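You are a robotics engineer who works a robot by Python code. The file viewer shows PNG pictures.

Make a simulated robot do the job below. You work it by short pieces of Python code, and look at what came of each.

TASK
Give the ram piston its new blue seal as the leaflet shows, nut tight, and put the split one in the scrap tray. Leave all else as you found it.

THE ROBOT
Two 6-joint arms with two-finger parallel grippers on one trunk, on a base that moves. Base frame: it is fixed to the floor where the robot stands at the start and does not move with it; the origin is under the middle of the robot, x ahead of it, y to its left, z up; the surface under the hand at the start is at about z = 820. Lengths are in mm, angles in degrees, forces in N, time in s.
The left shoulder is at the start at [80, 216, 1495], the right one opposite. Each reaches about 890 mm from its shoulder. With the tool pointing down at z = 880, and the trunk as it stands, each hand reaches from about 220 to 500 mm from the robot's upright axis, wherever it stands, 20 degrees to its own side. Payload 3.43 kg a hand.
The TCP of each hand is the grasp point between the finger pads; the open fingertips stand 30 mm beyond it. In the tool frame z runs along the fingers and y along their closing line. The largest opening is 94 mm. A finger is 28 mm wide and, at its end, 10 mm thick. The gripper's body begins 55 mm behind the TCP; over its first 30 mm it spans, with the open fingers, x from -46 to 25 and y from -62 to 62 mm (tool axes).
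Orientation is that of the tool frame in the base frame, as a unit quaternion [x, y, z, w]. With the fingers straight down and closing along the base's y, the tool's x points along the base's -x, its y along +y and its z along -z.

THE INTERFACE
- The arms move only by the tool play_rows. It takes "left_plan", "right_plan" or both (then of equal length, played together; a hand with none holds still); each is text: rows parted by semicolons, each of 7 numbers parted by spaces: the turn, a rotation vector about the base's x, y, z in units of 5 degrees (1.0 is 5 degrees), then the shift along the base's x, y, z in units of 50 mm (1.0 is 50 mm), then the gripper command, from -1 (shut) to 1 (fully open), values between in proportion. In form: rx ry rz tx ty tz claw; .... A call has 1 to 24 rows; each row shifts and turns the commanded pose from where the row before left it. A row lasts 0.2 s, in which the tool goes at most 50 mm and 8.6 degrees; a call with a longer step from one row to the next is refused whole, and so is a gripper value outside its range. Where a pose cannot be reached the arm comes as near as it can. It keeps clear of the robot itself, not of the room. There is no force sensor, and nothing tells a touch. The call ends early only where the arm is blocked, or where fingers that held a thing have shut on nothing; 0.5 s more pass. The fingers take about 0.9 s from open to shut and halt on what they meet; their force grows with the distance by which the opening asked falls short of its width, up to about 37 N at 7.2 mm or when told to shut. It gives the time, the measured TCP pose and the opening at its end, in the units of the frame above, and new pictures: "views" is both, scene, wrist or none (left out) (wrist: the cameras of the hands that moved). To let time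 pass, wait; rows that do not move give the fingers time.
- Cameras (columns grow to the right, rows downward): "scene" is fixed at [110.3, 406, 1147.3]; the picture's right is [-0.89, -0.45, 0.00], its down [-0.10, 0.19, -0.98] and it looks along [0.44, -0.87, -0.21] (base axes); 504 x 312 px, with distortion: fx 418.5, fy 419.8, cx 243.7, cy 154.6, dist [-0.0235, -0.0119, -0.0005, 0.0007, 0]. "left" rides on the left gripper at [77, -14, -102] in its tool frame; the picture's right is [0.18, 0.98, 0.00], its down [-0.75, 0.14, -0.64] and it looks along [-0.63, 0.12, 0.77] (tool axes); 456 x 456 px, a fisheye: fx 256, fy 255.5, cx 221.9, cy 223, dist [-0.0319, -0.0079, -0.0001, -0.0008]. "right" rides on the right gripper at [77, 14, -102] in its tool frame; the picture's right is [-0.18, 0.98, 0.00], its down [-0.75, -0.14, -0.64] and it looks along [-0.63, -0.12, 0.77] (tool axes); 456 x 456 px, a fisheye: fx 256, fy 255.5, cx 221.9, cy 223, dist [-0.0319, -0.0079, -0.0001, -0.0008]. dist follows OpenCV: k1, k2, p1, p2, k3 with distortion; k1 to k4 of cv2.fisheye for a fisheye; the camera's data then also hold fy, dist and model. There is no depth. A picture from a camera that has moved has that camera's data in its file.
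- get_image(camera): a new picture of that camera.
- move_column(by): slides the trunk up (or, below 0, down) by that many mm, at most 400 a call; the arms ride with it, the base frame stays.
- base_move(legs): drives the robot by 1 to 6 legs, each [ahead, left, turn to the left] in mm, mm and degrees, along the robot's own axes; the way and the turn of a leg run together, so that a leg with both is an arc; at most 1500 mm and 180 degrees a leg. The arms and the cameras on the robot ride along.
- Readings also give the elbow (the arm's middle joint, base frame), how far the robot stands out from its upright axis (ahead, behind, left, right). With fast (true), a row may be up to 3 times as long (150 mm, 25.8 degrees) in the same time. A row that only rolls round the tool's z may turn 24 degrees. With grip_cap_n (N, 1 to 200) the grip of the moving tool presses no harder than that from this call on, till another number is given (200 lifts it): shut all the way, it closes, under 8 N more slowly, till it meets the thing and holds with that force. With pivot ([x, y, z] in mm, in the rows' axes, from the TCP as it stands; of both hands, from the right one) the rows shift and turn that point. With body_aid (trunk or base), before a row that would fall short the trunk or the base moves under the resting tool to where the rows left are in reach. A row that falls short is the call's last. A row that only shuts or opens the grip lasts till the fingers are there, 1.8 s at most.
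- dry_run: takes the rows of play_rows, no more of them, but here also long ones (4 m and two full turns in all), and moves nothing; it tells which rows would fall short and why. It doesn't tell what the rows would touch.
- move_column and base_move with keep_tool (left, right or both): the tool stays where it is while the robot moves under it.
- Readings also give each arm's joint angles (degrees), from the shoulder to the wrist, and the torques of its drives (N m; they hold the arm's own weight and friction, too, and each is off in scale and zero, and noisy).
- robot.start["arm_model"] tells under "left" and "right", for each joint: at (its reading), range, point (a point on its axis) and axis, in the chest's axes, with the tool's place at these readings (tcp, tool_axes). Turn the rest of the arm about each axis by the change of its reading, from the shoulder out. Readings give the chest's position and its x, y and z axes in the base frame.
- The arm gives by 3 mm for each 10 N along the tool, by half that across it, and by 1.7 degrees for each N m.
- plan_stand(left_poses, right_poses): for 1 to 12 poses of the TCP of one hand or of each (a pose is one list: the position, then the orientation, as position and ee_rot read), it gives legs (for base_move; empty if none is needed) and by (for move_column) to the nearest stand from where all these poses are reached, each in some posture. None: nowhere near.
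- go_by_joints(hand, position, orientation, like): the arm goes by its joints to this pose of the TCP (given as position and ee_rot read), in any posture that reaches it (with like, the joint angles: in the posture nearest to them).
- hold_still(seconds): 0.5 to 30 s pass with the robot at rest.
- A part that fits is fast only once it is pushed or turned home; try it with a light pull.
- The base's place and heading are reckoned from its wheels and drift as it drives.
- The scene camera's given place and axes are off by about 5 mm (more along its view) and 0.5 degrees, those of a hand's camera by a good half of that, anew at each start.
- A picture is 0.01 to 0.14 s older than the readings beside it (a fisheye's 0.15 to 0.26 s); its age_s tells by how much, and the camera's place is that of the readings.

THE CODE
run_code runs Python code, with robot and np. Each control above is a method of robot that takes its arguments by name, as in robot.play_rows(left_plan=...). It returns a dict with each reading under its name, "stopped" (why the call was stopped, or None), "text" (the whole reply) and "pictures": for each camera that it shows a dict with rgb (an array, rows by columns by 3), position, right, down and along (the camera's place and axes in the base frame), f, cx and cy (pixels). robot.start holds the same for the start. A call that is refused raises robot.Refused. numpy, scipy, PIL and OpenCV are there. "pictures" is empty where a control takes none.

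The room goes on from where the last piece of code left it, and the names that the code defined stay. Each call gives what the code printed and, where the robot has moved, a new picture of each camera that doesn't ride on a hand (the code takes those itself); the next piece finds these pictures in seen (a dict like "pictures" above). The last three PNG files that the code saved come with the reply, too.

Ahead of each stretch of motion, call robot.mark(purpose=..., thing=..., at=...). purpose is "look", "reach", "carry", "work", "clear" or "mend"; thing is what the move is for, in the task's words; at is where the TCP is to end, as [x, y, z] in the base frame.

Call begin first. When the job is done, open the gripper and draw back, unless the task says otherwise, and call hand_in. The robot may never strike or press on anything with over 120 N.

Request:
begin()

```text
The code runs in /workdir/runs/start0.
clock: 0.0
left_position: [523.9, -99.2, 1115.7]
left_ee_rot: [-0.001, 1.0, -0.001, 0.0]
left_finger_gap: 93.9
left_joint angles: [-35.5, 35.3, 0.0, 79.7, 0.0, -115.0, 35.5]
left_joint torques: [0.11, 17.31, 0.62, 5.55, -0.14, 0.18, 0.06]
left_elbow: [274.6, 76.2, 1217.9]
right_position: [423.0, -467.4, 1032.1]
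right_ee_rot: [0.0, 1.0, 0.0, 0.0]
right_finger_gap: 93.9
right_joint angles: [36.3, 13.1, 0.0, 99.5, 0.0, -112.6, -36.3]
right_joint torques: [0.91, 13.3, 0.55, 6.08, -0.14, -0.08, -0.01]
right_elbow: [174.8, -285.8, 1151.1]
trunk travel left (down, up): [-826.0, 14.0]
robot x, y, heading: [-1.2, 1.7, -0.1]
stands out: [577.0, 332.0, 313.0, 530.0]
chest position: [0.5, -0.2, 1494.7]
chest axes: [[1.0, 0.0, -0.0002], [0.0, 1.0, 0.0001], [0.0002, -0.0001, 1.0]]
at 0 s; pictures: scene
```

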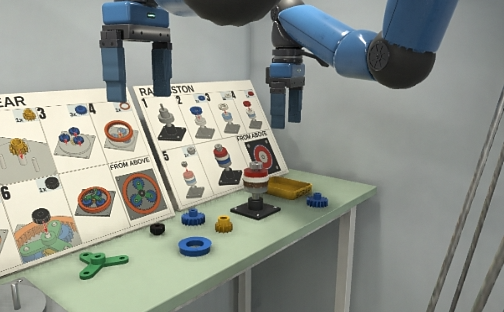

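```python
from PIL import Image
import cv2, json
print(robot.start.keys())
print(robot.start['arm_model'])
def save(p,name,s=2):
    im=Image.fromarray(p['rgb']); im=im.resize((im.width*s,im.height*s),Image.LANCZOS); im.save(name)
P={}
for c in ['scene','left','right']:
    r=robot.get_image(camera=c); p=r['pictures'][c]; P[c]=p
    print({k:v for k,v in p.items() if k!='rgb'})
    save(p,c+'.png',3 if c=='scene' else 2)
```

```text
dict_keys(['stopped', 'text', 'clock', 'left_position', 'left_ee_rot', 'left_finger_gap', 'left_joint angles', 'left_joint torques', 'left_elbow', 'right_position', 'right_ee_rot', 'right_finger_gap', 'right_joint angles', 'right_joint torques', 'right_elbow', 'trunk travel left (down, up)', 'robot x, y, heading', 'stands out', 'chest position', 'chest axes', 'pictures', 'arm_model'])
{'left': {'at': [-35.49, 35.3, 0.0, 79.71, 0.0, -115.02, 35.49], 'range': [[-107.0, 107.0], [-66.0, 124.0], [0.0, 0.0], [2.0, 147.0], [-164.0, 164.0], [-115.0, 115.0], [-172.0, 172.0]], 'point': [[79.6, 215.8, 102.1], [79.7, 215.8, 0.2], [130.8, 179.3, -88.5], [274.9, 76.6, -274.1], [362.6, 14.1, -264.7], [521.9, -99.5, -173.3], [521.9, -99.5, -243.3]], 'axis': [[-0.0002, 0.0001, 1.0], [-0.5806, -0.8142, 0.0], [0.0, 0.0, 0.0], [-0.5806, -0.8142, 0.0], [-0.7377, 0.5261, -0.4231], [-0.5806, -0.8142, -0.0001], [-0.0002, 0.0001, 1.0]], 'slides': [False, False, False, False, False, False, False], 'tcp': [521.9, -99.5, -378.3], 'tool_axes': [[-1.0, 0.0, -0.0002], [0.0, 1.0, -0.0001], [0.0002, -0.0001, -1.0]]}, 'right': {'at': [36.29, 13.14, 0.0, 99.5, -0.01, -112.63, -36.28], 'range': [[-107.0, 107.0], [-66.0, 124.0], [0.0, 0.0], [2.0, 147.0], [-164.0, 164.0], [-115.0, 115.0], [-172.0, 172.0]], 'point': [[79.6, -215.4, 102.1], [79.7, -215.4, 0.3], [99.6, -230.1, -105.6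], [175.2, -285.6, -344.3], [262.3, -349.5, -339.3], [422.9, -467.5, -256.1], [422.9, -467.5, -326.1]], 'axis': [[0.0002, -0.0001, -1.0], [-0.5918, -0.8061, 0.0], [0.0, 0.0, 0.0], [-0.5918, -0.8061, 0.0], [0.7439, -0.5462, 0.3851], [-0.5918, -0.8061, 0.0001], [0.0002, -0.0002, -1.0]], 'slides': [False, False, False, False, False, False, False], 'tcp': [423.0, -467.5, -461.1], 'tool_axes': [[-1.0, 0.0001, -0.0002], [0.0001, 1.0, -0.0002], [0.0002, -0.0002, -1.0]]}}
{'position': array([ 110.3,  406. , 1147.3]), 'right': array([-0.8936, -0.4488,  0.    ]), 'down': array([-0.0951,  0.1894, -0.9773]), 'along': array([ 0.4386, -0.8733, -0.2119]), 'f': 418.5, 'cx': 243.7, 'cy': 154.6, 'fy': 419.8, 'dist': array([-0.0235, -0.0119, -0.0005,  0.0007,  0.    ]), 'model': 'radial', 'age_s': 0.021}
{'position': array([ 444.8, -114.2, 1218.2]), 'right': array([-1.848e-01,  9.828e-01,  1.000e-04]), 'down': array([0.7546, 0.1418, 0.6407]), 'along': array([ 0.6296,  0.1185, -0.7678]), 'f': 256.0, 'cx': 221.9, 'cy': 223.0, 'fy': 255.5, 'dist': array([-0.0319, -0.0079, -0.0001, -0.0008]), 'model': 'fisheye', 'age_s': 0.196}
{'position': array([ 347.1, -453.4, 1133.9]), 'right': array([ 1.864e-01,  9.825e-01, -5.000e-04]), 'down': array([ 0.754 , -0.1427,  0.6411]), 'along': array([ 0.6297, -0.1198, -0.7675]), 'f': 256.0, 'cx': 221.9, 'cy': 223.0, 'fy': 255.5, 'dist': array([-0.0319, -0.0079, -0.0001, -0.0008]), 'model': 'fisheye', 'age_s': 0.212}
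at 0 s; pictures: scene.png, left.png, right.png
```

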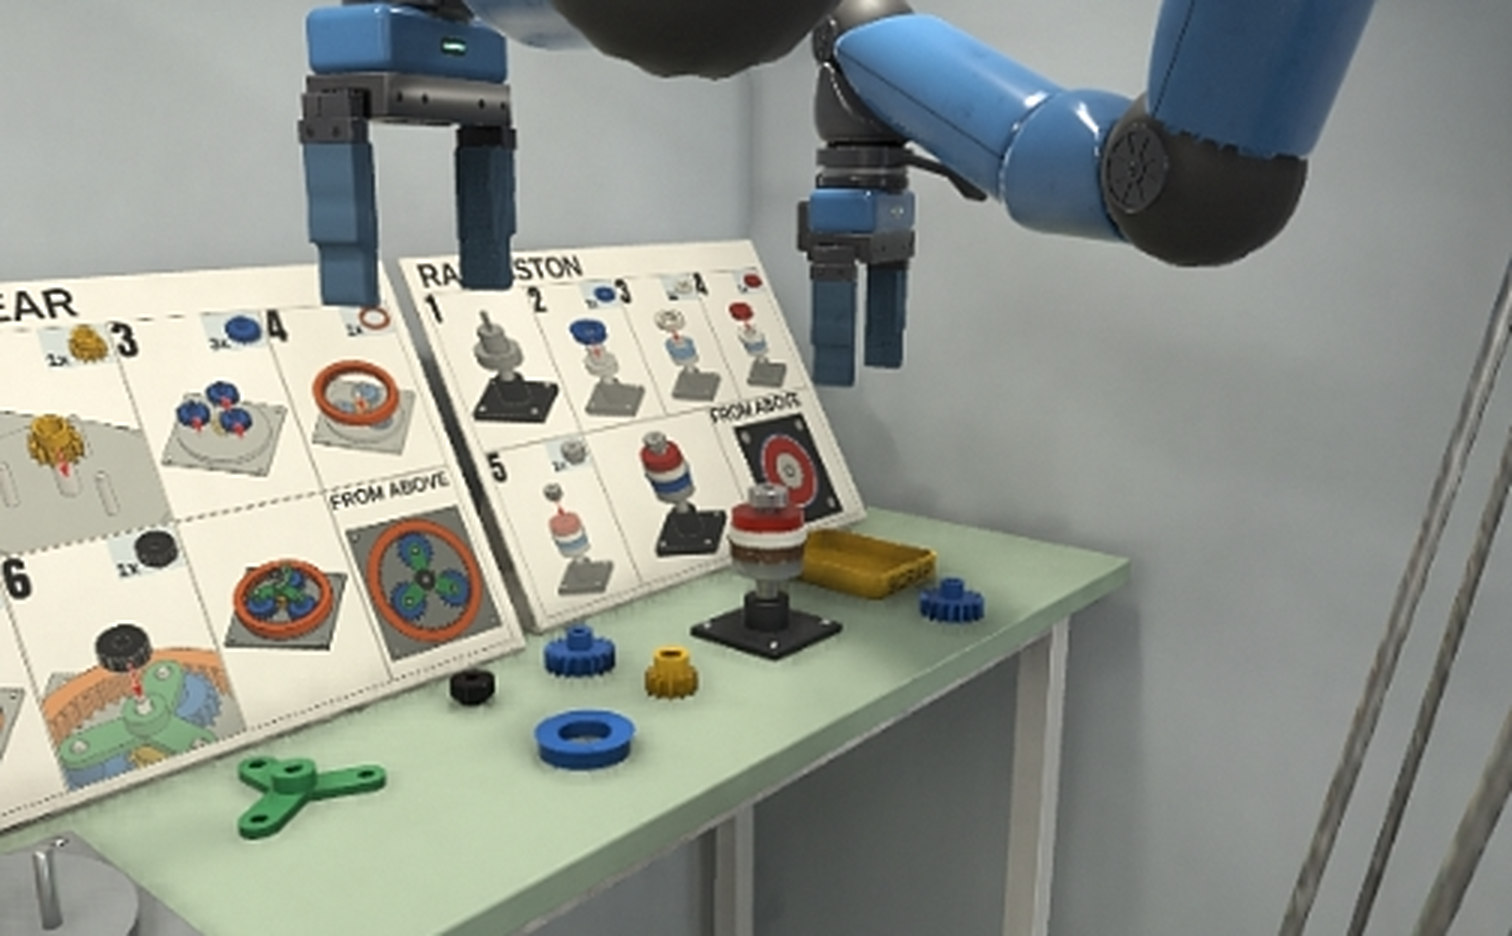

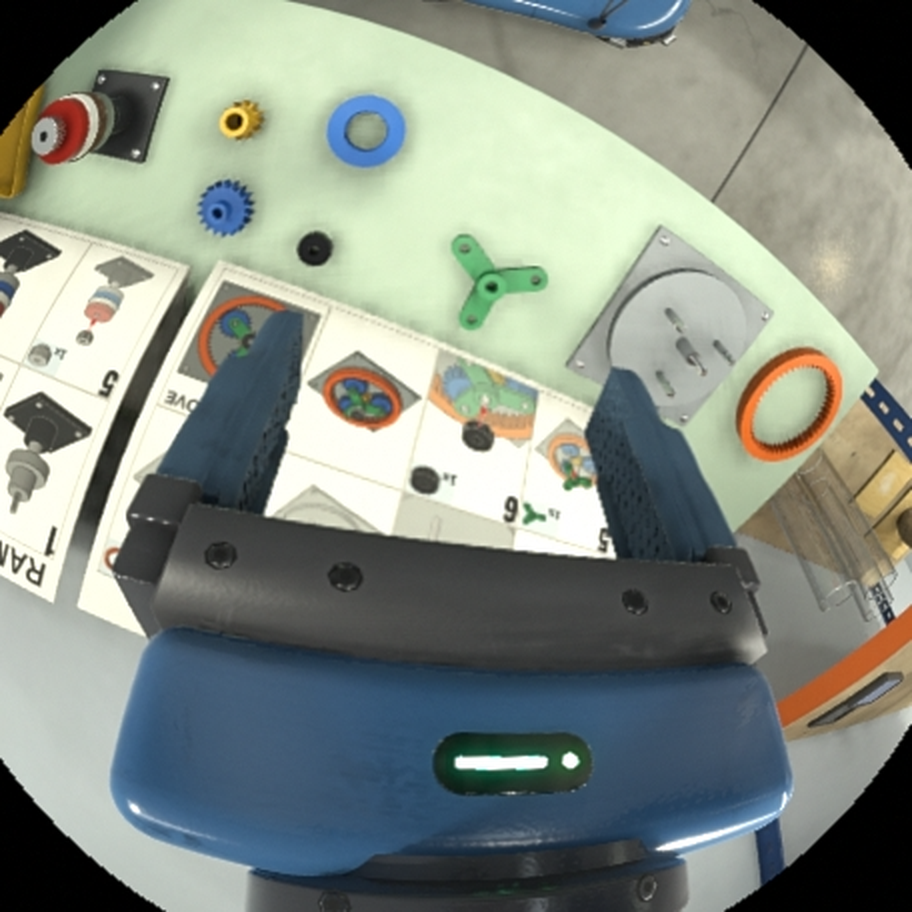

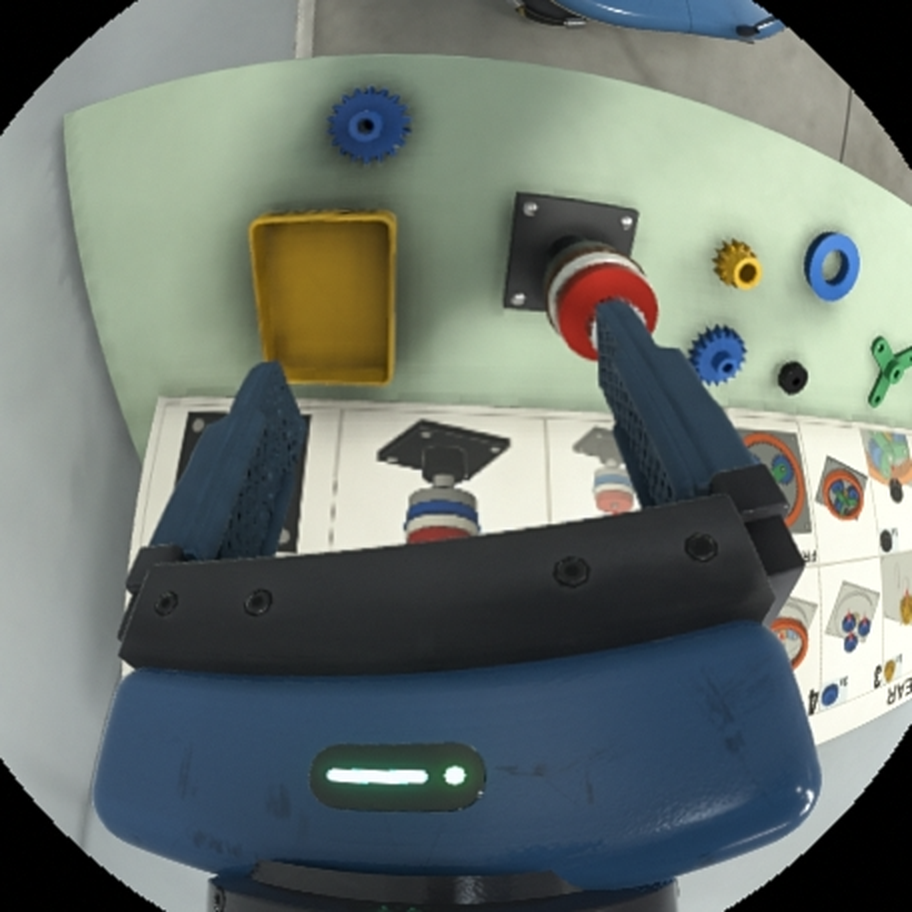

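```python
def avg(c,n=6):
    ps=[robot.get_image(camera=c)['pictures'][c] for _ in range(n)]
    p=dict(ps[-1]); p['rgb']=np.mean([q['rgb'].astype(float) for q in ps],0).round().astype(np.uint8); return p
def crop(p,box,name,s=8):
    im=Image.fromarray(p['rgb']).crop(box); im=im.resize((im.width*s,im.height*s),Image.BICUBIC); im.save(name)
for c in P: P[c]=avg(c)
crop(P['scene'],(130,75,295,215),'a.png',8)
crop(P['scene'],(160,150,340,270),'b.png',8)
im=Image.fromarray(P['left']['rgb']).crop((0,20,220,320)).rotate(180); im.resize((im.width*5,im.height*5),Image.BICUBIC).save('c.png')
```

```text
at 0 s; pictures: a.png, b.png, c.png
```

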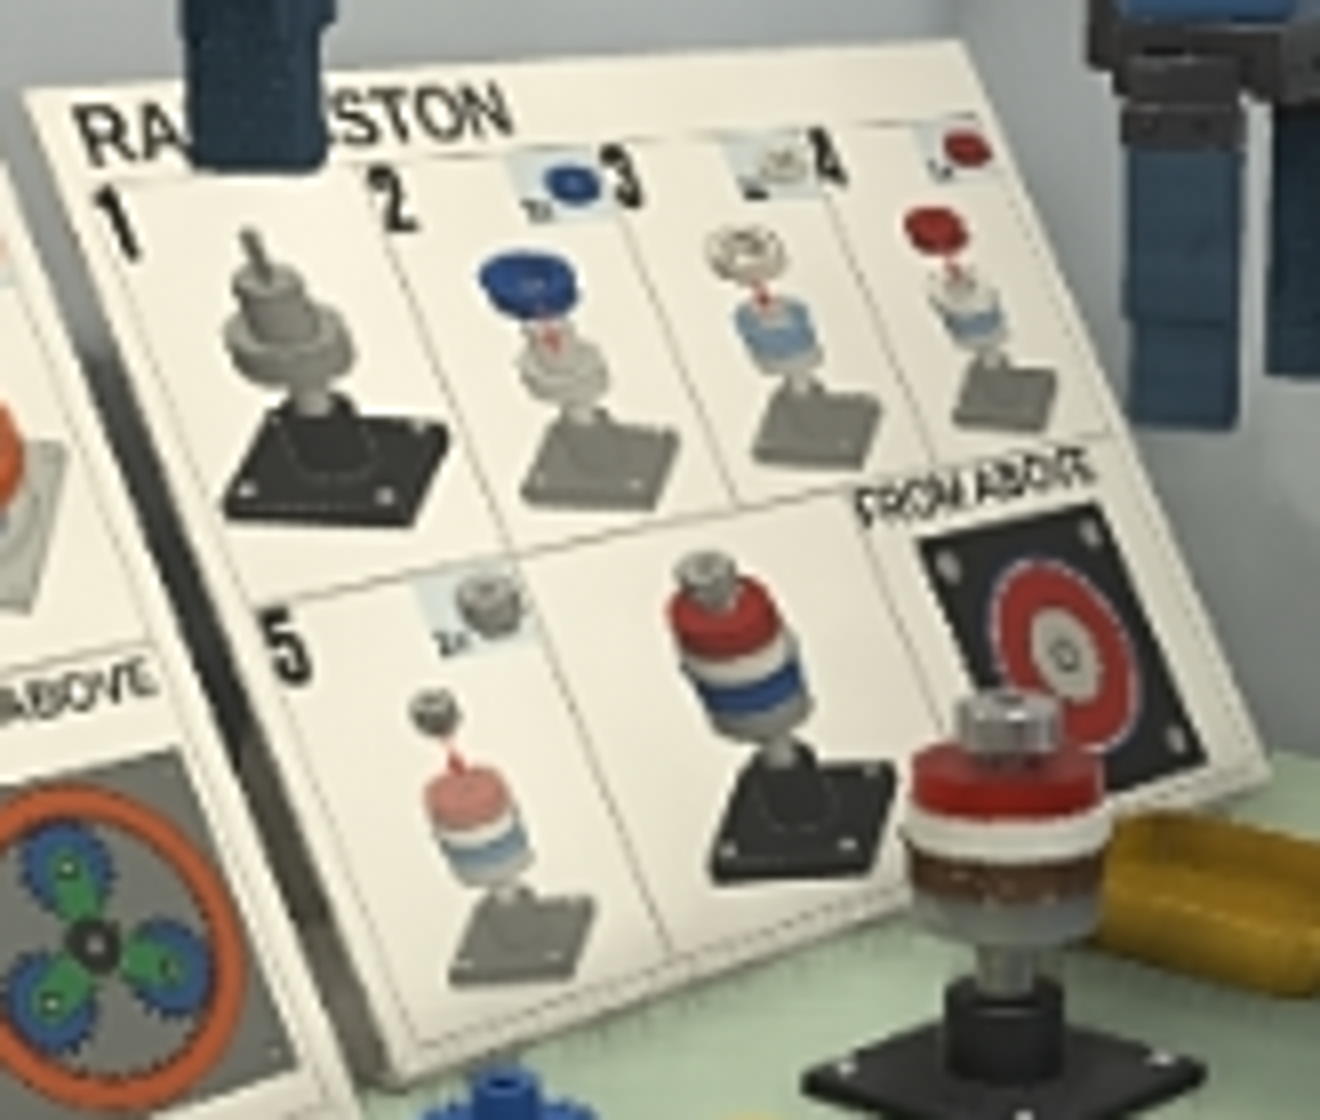

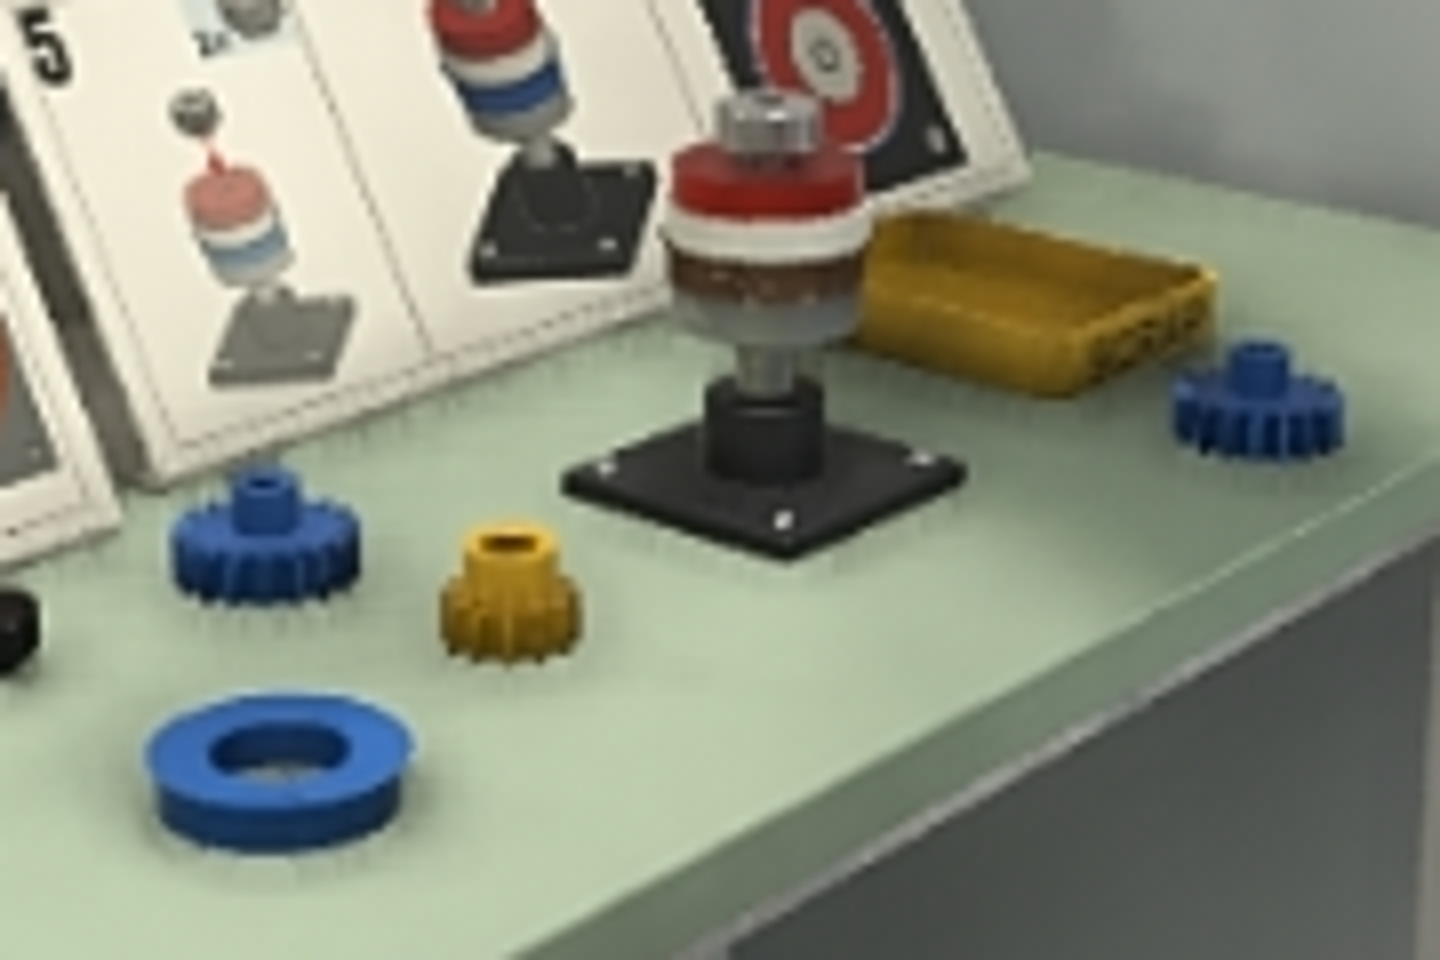

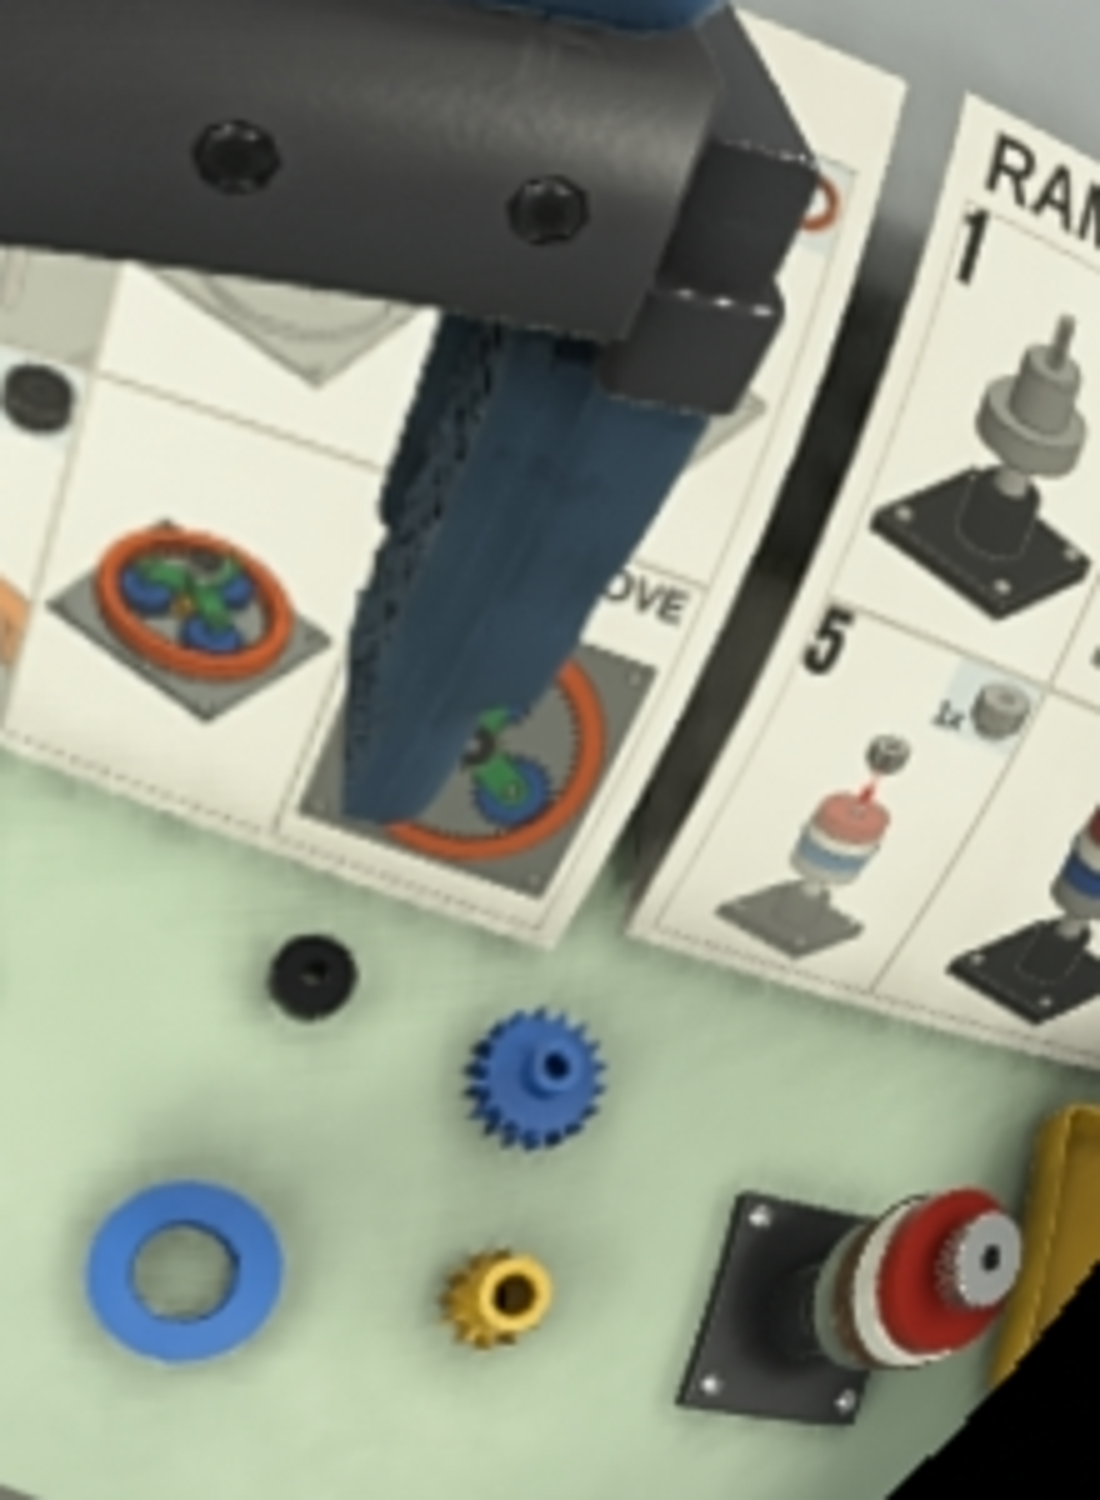

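```python
from scipy.spatial.transform import Rotation as Rot
from scipy.optimize import least_squares
np.set_printoptions(precision=2,suppress=True,linewidth=150)
def Kof(p): return np.array([[p['f'],0,p['cx']],[0,p['fy'],p['cy']],[0,0,1.]])
def Rof(p): return np.array([p['right'],p['down'],p['along']])
def ray(p,u,v):
    pt=np.array([[[u,v]]],float)
    if p['model']=='fisheye': n=cv2.fisheye.undistortPoints(pt,Kof(p),np.array(p['dist'],float))[0,0]
    else: n=cv2.undistortPoints(pt,Kof(p),np.array(p['dist'],float))[0,0]
    d=Rof(p).T@np.array([n[0],n[1],1]); return d/np.linalg.norm(d)
def proj(p,X):
    X=np.atleast_2d(np.array(X,float)); c=(X-p['position'])@Rof(p).T
    k=p['dist']
    if p['model']=='fisheye':
        r=np.hypot(c[:,0],c[:,1])+1e-12; th=np.arctan2(r,c[:,2]); td=th*(1+k[0]*th**2+k[1]*th**4+k[2]*th**6+k[3]*th**8)
        x=c[:,0]/r*td; y=c[:,1]/r*td
    else:
        a=c[:,0]/c[:,2]; b=c[:,1]/c[:,2]; r2=a*a+b*b; f=1+k[0]*r2+k[1]*r2**2+k[4]*r2**3
        x=a*f+2*k[2]*a*b+k[3]*(r2+2*a*a); y=b*f+k[2]*(r2+2*b*b)+2*k[3]*a*b
    return np.stack([p['f']*x+p['cx'],p['fy']*y+p['cy']],1)
def onz(p,u,v,z):
    d=ray(p,u,v); return p['position']+d*(z-p['position'][2])/d[2]
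def tri(obs):
    A=np.zeros((3,3));b=np.zeros(3)
    for p,u,v in obs:
        d=ray(p,u,v);M=np.eye(3)-np.outer(d,d);A+=M;b+=M@p['position']
    X=np.linalg.solve(A,b); return X,[ (proj(p,X)[0]-[u,v]).round(1) for p,u,v in obs]
def gcrop(p,box,name,s=8,step=10,marks=None,curves=None):
    from PIL import ImageDraw
    im=Image.fromarray(p['rgb']).crop(box); im=im.resize((im.width*s,im.height*s),Image.BICUBIC); d=ImageDraw.Draw(im)
    f=lambda u,v:((u-box[0]+.5)*s,(v-box[1]+.5)*s)
    if step:
      for u in range(-(-box[0]//step)*step,box[2],step):
        x,_=f(u,0); d.line([x,0,x,8],fill=(255,0,255)); d.text((x+2,8),str(u),fill=(255,0,255))
        for v in range(-(-box[1]//step)*step,box[3],step):
            x,y=f(u,v); d.ellipse([x-1,y-1,x+1,y+1],fill=(255,0,255))
      for v in range(-(-box[1]//step)*step,box[3],step):
        _,y=f(0,v); d.line([0,y,8,y],fill=(255,0,255)); d.text((10,y-5),str(v),fill=(255,0,255))
    for m in (marks or []):
        x,y=f(*proj(p,m)[0]); d.line([x-6,y,x+6,y],fill=(0,255,0)); d.line([x,y-6,x,y+6],fill=(0,255,0))
    for cv in (curves or []):
        for q in proj(p,cv):
            x,y=f(*q); d.ellipse([x-1,y-1,x+1,y+1],fill=(0,255,0))
    if name: im.save(name)
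    return im
gcrop(P['scene'],(222,155,292,225),'a.png',14)
gcrop(P['left'],(5,25,95,95),'b.png',12)
gcrop(P['right'],(240,85,345,190),'c.png',10)
```

```text
at 0 s; pictures: a.png, b.png, c.png
```

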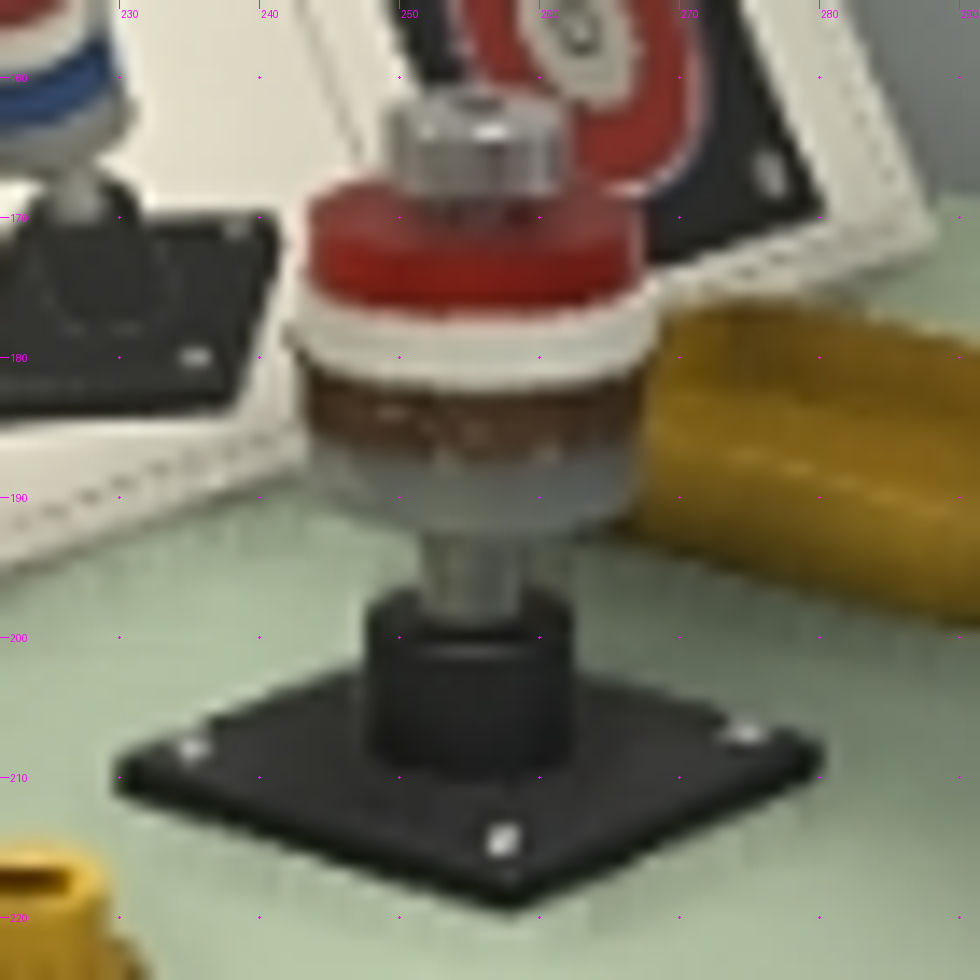

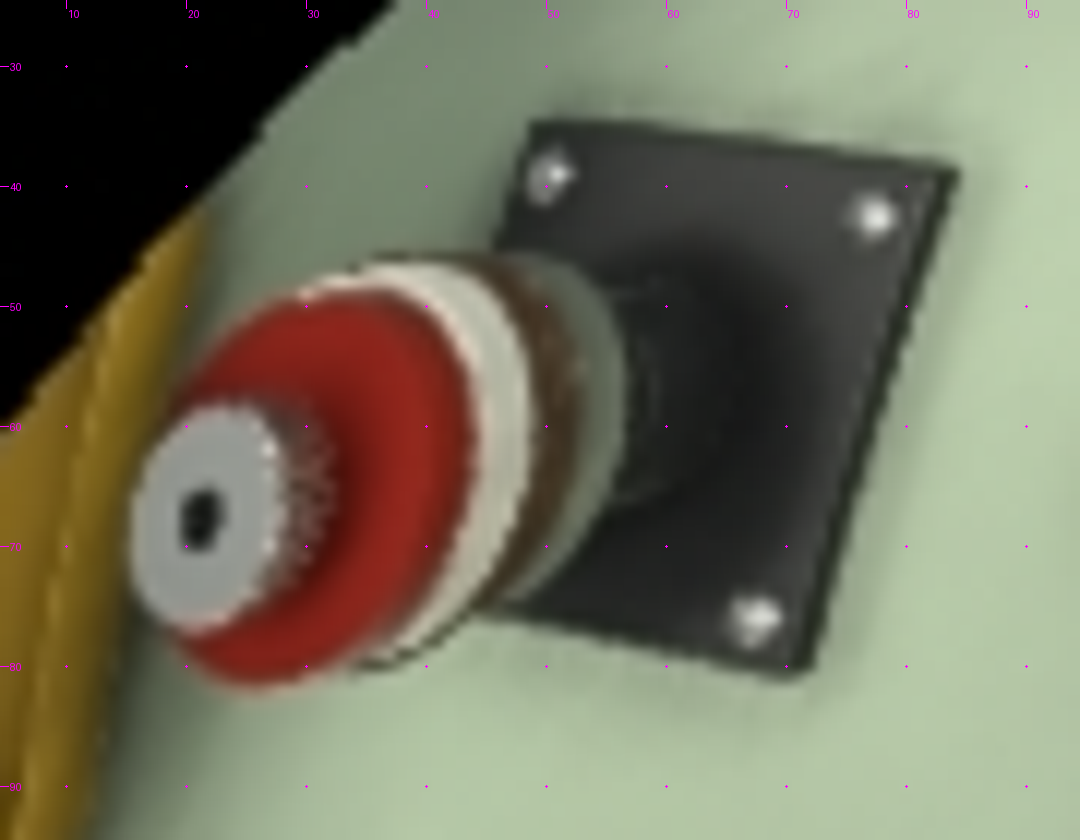

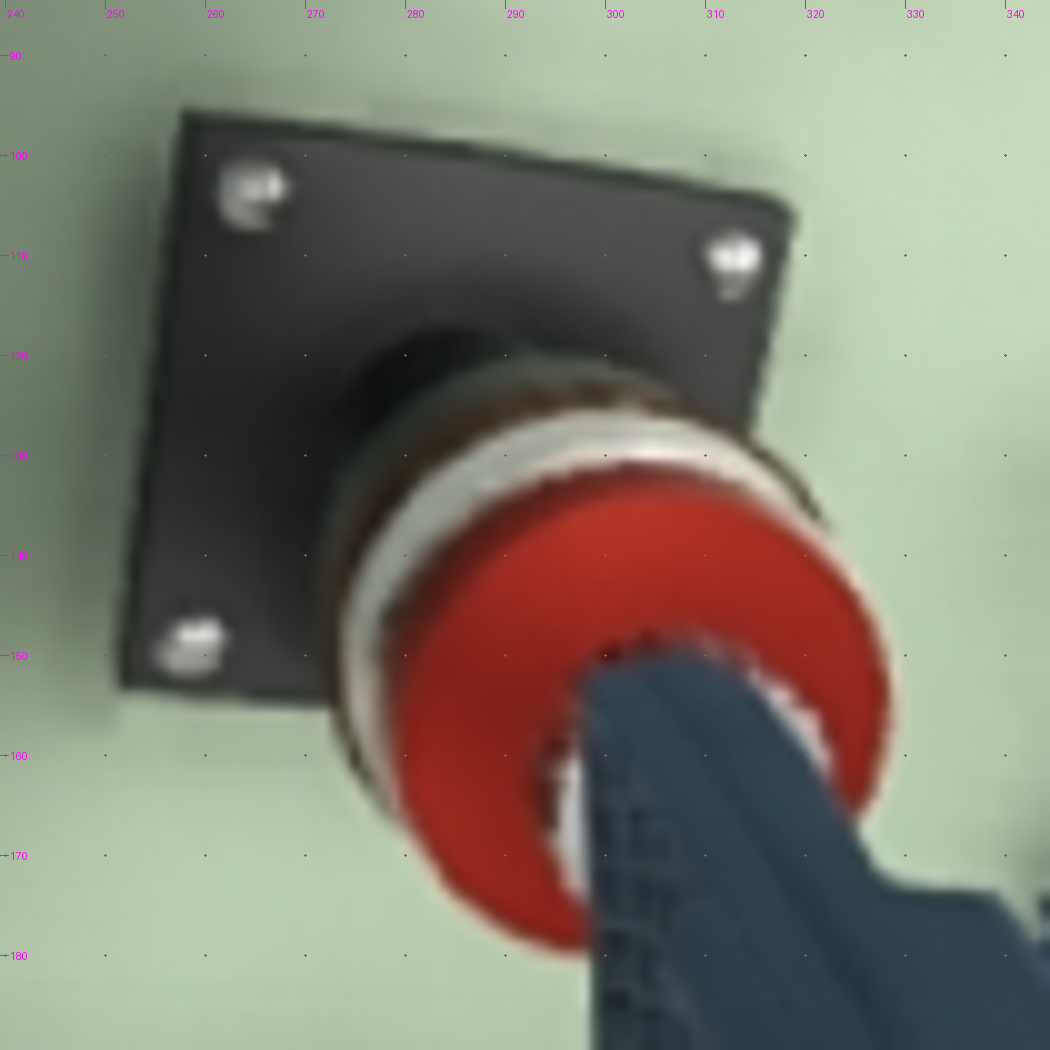

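```python
S,L,Rr=P['scene'],P['left'],P['right']
print('screw near-left',tri([(S,257.4,214.5),(L,77.3,42.6),(Rr,312.8,110.8)]))
print('screw near-right',tri([(S,274.7,206.8),(L,50.3,39.2),(Rr,264.6,103.8)]))
print('screw far-left',tri([(S,235.1,207.8),(L,67.3,76.1)]))
print('nut top',tri([(S,255.5,161.8),(L,21.2,67.7)]))
print('seal', tri([(S,194.6,242.7),(L,182.8,65.2),(Rr,416.5,133)]))
print('yellow gear top', tri([(S,223.3,217.3),(L,117,60.3),(Rr,373,136)]))
print('blue gear top', tri([(S,192.7,210),(L,108.5,106),(Rr,363.5,183)]))
print('blue gear2 top', tri([(S,317,193),(Rr,183,62.5)]))
print('black', tri([(S,157.3,224.8),(L,156.5,125),(Rr,398,189.5)]))
for u,v in [(125,107),(198,105),(197,192),(135,191)]: print('tray',onz(Rr,u,v,845))
for u,v in [(33,58),(150,27),(300,39),(420,80)]: print('edge',onz(Rr,u,v,820))
for u,v in [(80,199),(200,201),(365,204),(450,213)]: print('leaflet foot',onz(Rr,u,v,820))
print('leaflet top', tri([(S,132.7,85.7),(L,26.5,300.5)]))
```

```text
screw near-left (array([ 445.42, -349.58,  833.63]), [array([5.3, 3.3]), array([-2.9,  2.8]), array([6. , 5.3])])
screw near-right (array([ 430.29, -409.57,  834.75]), [array([5.5, 2.8]), array([-3.,  3.]), array([6.8, 5.3])])
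screw far-left (array([ 502.22, -346.33,  849.07]), [array([ 2.7, -0.7]), array([1.8, 2.5])])
nut top (array([ 465.05, -362.85,  950.11]), [array([ 1.7, -0.7]), array([1.5, 1.7])])
seal (array([ 483.12, -167.43,  834.12]), [array([5.8, 4.8]), array([-2.1,  2.2]), array([4.2, 5.5])])
yellow gear top (array([ 480.03, -265.63,  848.71]), [array([5.5, 4.2]), array([-2.4,  3. ]), array([5.1, 5.6])])
blue gear top (array([ 555.74, -273.8 ,  847.94]), [array([5.4, 4.3]), array([-1.3,  3.3]), array([4.1, 5.2])])
blue gear2 top (array([ 363.18, -492.78,  858.54]), [array([4.2, 0.1]), array([4.5, 7.1])])
black (array([ 583.88, -193.21,  839.04]), [array([5.5, 4.9]), array([-0.7,  2.7]), array([3.2, 5.1])])
tray [ 387.25 -577.57  845.  ]
tray [ 408.26 -492.6   845.  ]
tray [ 524.38 -521.28  845.  ]
tray [ 504.47 -606.57  845.  ]
edge [ 257.18 -707.25  820.  ]
edge [ 296.8  -529.11  820.  ]
edge [ 344.39 -359.61  820.  ]
edge [ 389.44 -165.49  820.  ]
leaflet foot [ 509.3  -725.17  820.  ]
leaflet foot [ 556.27 -526.62  820.  ]
leaflet foot [ 608.45 -256.    820.  ]
leaflet foot [671.37   8.36 820.  ]
leaflet top (array([ 746.52, -329.2 , 1093.88]), [array([4.2, 2.6]), array([3.2, 6.9])])
at 0 s; pictures: none, as the robot has not moved
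```

```python
print('screw near-left',tri([(L,77.3,42.6),(Rr,312.8,110.8)]))
print('screw near-right',tri([(L,50.3,39.2),(Rr,264.6,103.8)]))
print('seal', tri([(L,182.8,65.2),(Rr,416.5,133)]))
print('yellow gear top', tri([(L,117,60.3),(Rr,373,136)]))
print('blue gear top', tri([(L,108.5,106),(Rr,363.5,183)]))
def tips(st,h,gap=None):
    R=Rot.from_quat(st[h+'_ee_rot']).as_matrix(); p=np.array(st[h+'_position']); g=(gap or st[h+'_finger_gap'])/2
    return [p+R@np.array([x,s*y,30]) for s in(-1,1) for x in(-14,14) for y in (g,g+10)]
st=robot.start
gcrop(S,(90,60,320,140),'a.png',6,marks=tips(st,'left')+tips(st,'right'))
gcrop(Rr,(90,130,370,280),'b.png',5,marks=tips(st,'right'))
gcrop(L,(90,130,370,280),'c.png',5,marks=tips(st,'left'))
```

```text
screw near-left (array([ 441.28, -352.74,  820.03]), [array([-0.1,  0.3]), array([ 0.1, -0.4])])
screw near-right (array([ 425.57, -414.8 ,  819.77]), [array([-0.2,  0.3]), array([ 0.1, -0.5])])
seal (array([ 480.07, -166.5 ,  820.21]), [array([ 0.2, -0.3]), array([-0.1,  0.3])])
yellow gear top (array([ 476.55, -267.21,  836.25]), [array([-0.1,  0.2]), array([ 0.1, -0.2])])
blue gear top (array([ 553.06, -276.15,  837.25]), [array([ 0., -0.]), array([0., 0.])])
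at 0 s; pictures: a.png, b.png, c.png
```

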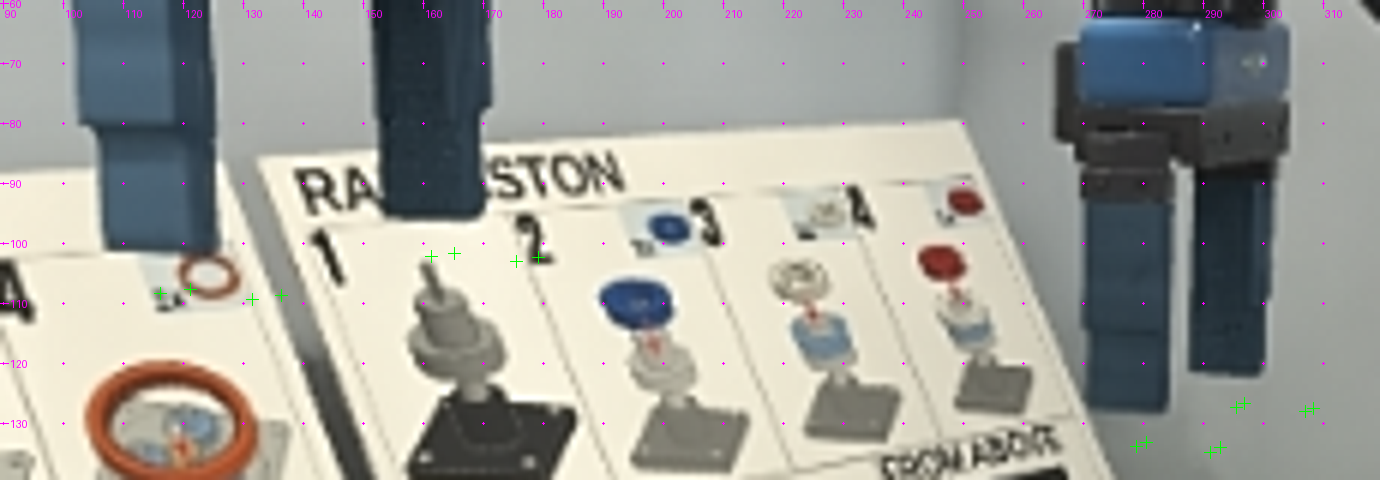

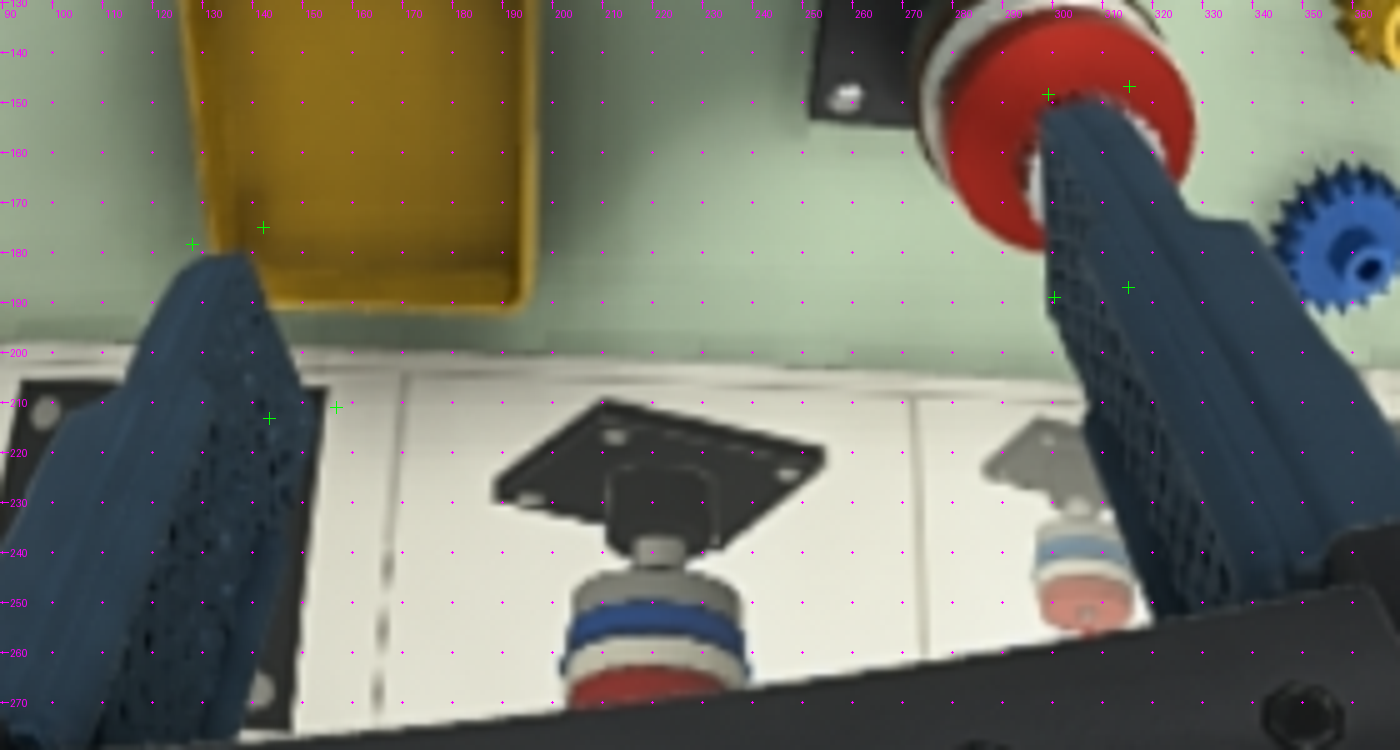

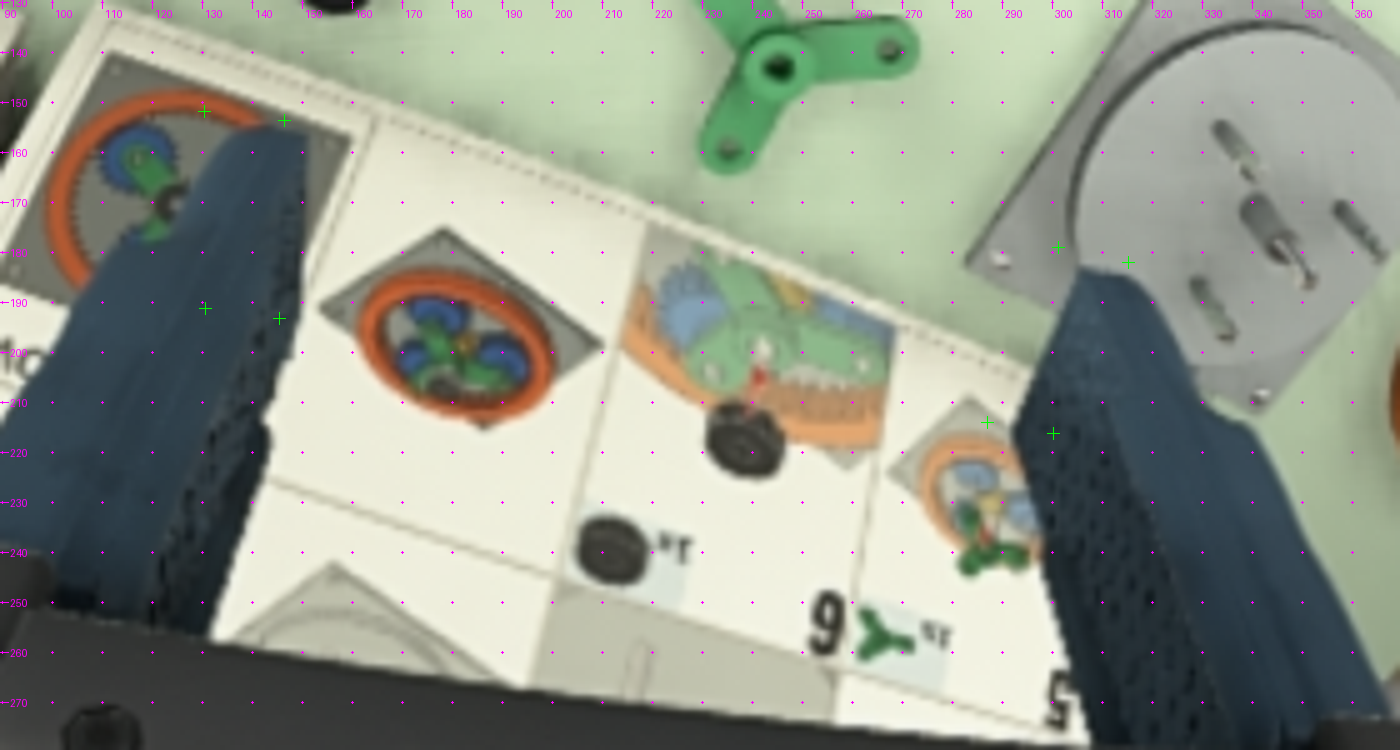

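```python
R0=Rot.from_quat([0,1,0,0])
def yawR(y): return Rot.from_euler('z',y,degrees=True)*R0
cmd={'right':dict(p=np.array(robot.start['right_position'],float),yaw=0.,g=1.),'left':dict(p=np.array(robot.start['left_position'],float),yaw=0.,g=1.)}
def G(w): return float(np.clip(w/47.-1,-1,1))
def path(h,wps,v=30.,w=8.3,ease=True):
    """wps: list of (p,yaw,g[,v]); returns rows, end state"""
    c=dict(cmd[h]); rows=[]
    for wp in wps:
        p=np.array(wp[0],float) if wp[0] is not None else c['p']; y=wp[1] if wp[1] is not None else c['yaw']; g=wp[2] if wp[2] is not None else c['g']
        vv=wp[3] if len(wp)>3 else v
        d=p-c['p']; dy=y-c['yaw']; n=max(1,int(np.ceil(max(np.linalg.norm(d)/vv,abs(dy)/w)-1e-9)))
        for i in range(n): rows.append([0,0,dy/n/5,*(d/n/50),g])
        c=dict(p=p,yaw=y,g=g)
    return rows,c
def txt(rows): return '; '.join(' '.join('%.5f'%x for x in r) for r in rows)
def show(r,h='right'):
    q=Rot.from_quat(r[h+'_ee_rot']); e=(q*yawR(cmd[h]['yaw']).inv()).as_rotvec(degrees=True)
    print('t',r['clock'],'stopped',r['stopped'],'| pos',r[h+'_position'],'cmd',cmd[h]['p'],'yaw',cmd[h]['yaw'],'roterr',e,'gap',r[h+'_finger_gap'])
    print('   q',r[h+'_joint angles'],'tau',r[h+'_joint torques'],'chest',r['chest position'])
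last=None
def go(wps,h='right',v=30.,w=8.3,**kw):
    global last
    rows,c=path(h,wps,v,w); assert len(rows)<=24,len(rows)
    r=robot.play_rows(**{h+'_plan':txt(rows)},**kw); cmd[h]=c; last=r; show(r,h)
    if r['stopped']: print(r['text'])
    return r
def dry(wps,h='right'):
    rows,c=path(h,wps,500,60); print(robot.dry_run(**{h+'_plan':txt(rows)})['text'])
dry([((462,-387,1010),-185,None),((462,-387,955),None,None),(None,135,None)])
dry([((462,-387,1010),0,None),((400,-300,1010),0,None),((400,-300,845),None,None),((450,-550,1000),None,None),((450,-550,850),None,None)])
dry([((462,-387,1010),0,None),((480,-166,900),0,None),((480,-166,845),None,None)])
```

```text
every row is in reach
every row is in reach
right hand would fall short: row 2, 3 (row 2: the arm would meet the other arm; short by 30.0 mm and 0.0 degrees; another posture of the arm reaches the last pose; with body_aid the robot looks for a place from which the rows are in reach)
at 0 s; pictures: scene
```

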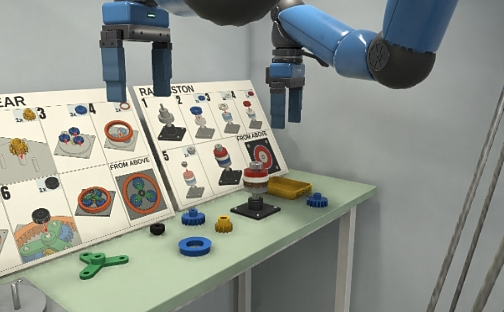

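```python
V=[]  # right-camera views with the arm's state
def snap(n=3,name=None):
    rs=[robot.get_image(camera='right') for _ in range(n)]
    p=dict(rs[-1]['pictures']['right']); p['rgb']=np.mean([q['pictures']['right']['rgb'].astype(float) for q in rs],0).round().astype(np.uint8)
    s=rs[-1] if 'right_position' in rs[-1] else last
    p['tp']=np.array(s['right_position'],float); p['tq']=np.array(s['right_ee_rot'],float); p['gap']=s['right_finger_gap']; p['cmd']=dict(cmd['right'])
    p['scene']=avg('scene',n)
    V.append(p)
    if name: save(p,name,2)
    print('view',len(V)-1,p['tp'],p['tq'])
    return p
last=robot.start
snap()
robot.mark(purpose='reach',thing='nut',at=[462,-387,955])
go([((442,-428,1024),-90,None)])
snap(name='a.png')
go([((461,-388,1010),-183,None)])
snap(name='b.png');
```

```text
view 0 [ 423.  -467.4 1032.1] [0. 1. 0. 0.]
t 2.7 stopped None | pos [441.5, -427.8, 1027.2] cmd [ 442. -428. 1024.] yaw -90 roterr [-0.    0.16 -0.32] gap 93.9
   q [30.4, 12.0, 0.0, 99.7, -0.1, -111.8, 59.9] tau [1.45, 13.36, 0.27, 5.79, -0.02, -0.13, -0.05] chest [0.6, -0.0, 1494.7]
view 1 [ 441.5 -427.8 1027.2] [ 0.71  0.7  -0.   -0.  ]
t 5.5 stopped None | pos [462.3, -389.2, 1009.9] cmd [ 461. -388. 1010.] yaw -183 roterr [-0.11  0.   -0.09] gap 93.9
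   q [24.4, 11.2, 0.0, 97.9, -0.1, -109.1, 158.8] tau [1.0, 13.39, 0.55, 6.18, -0.04, -0.03, -0.05] chest [0.6, -0.1, 1494.7]
view 2 [ 462.3 -389.2 1009.9] [ 1.   -0.03  0.    0.  ]
at 6 s; pictures: scene, a.png, b.png
```

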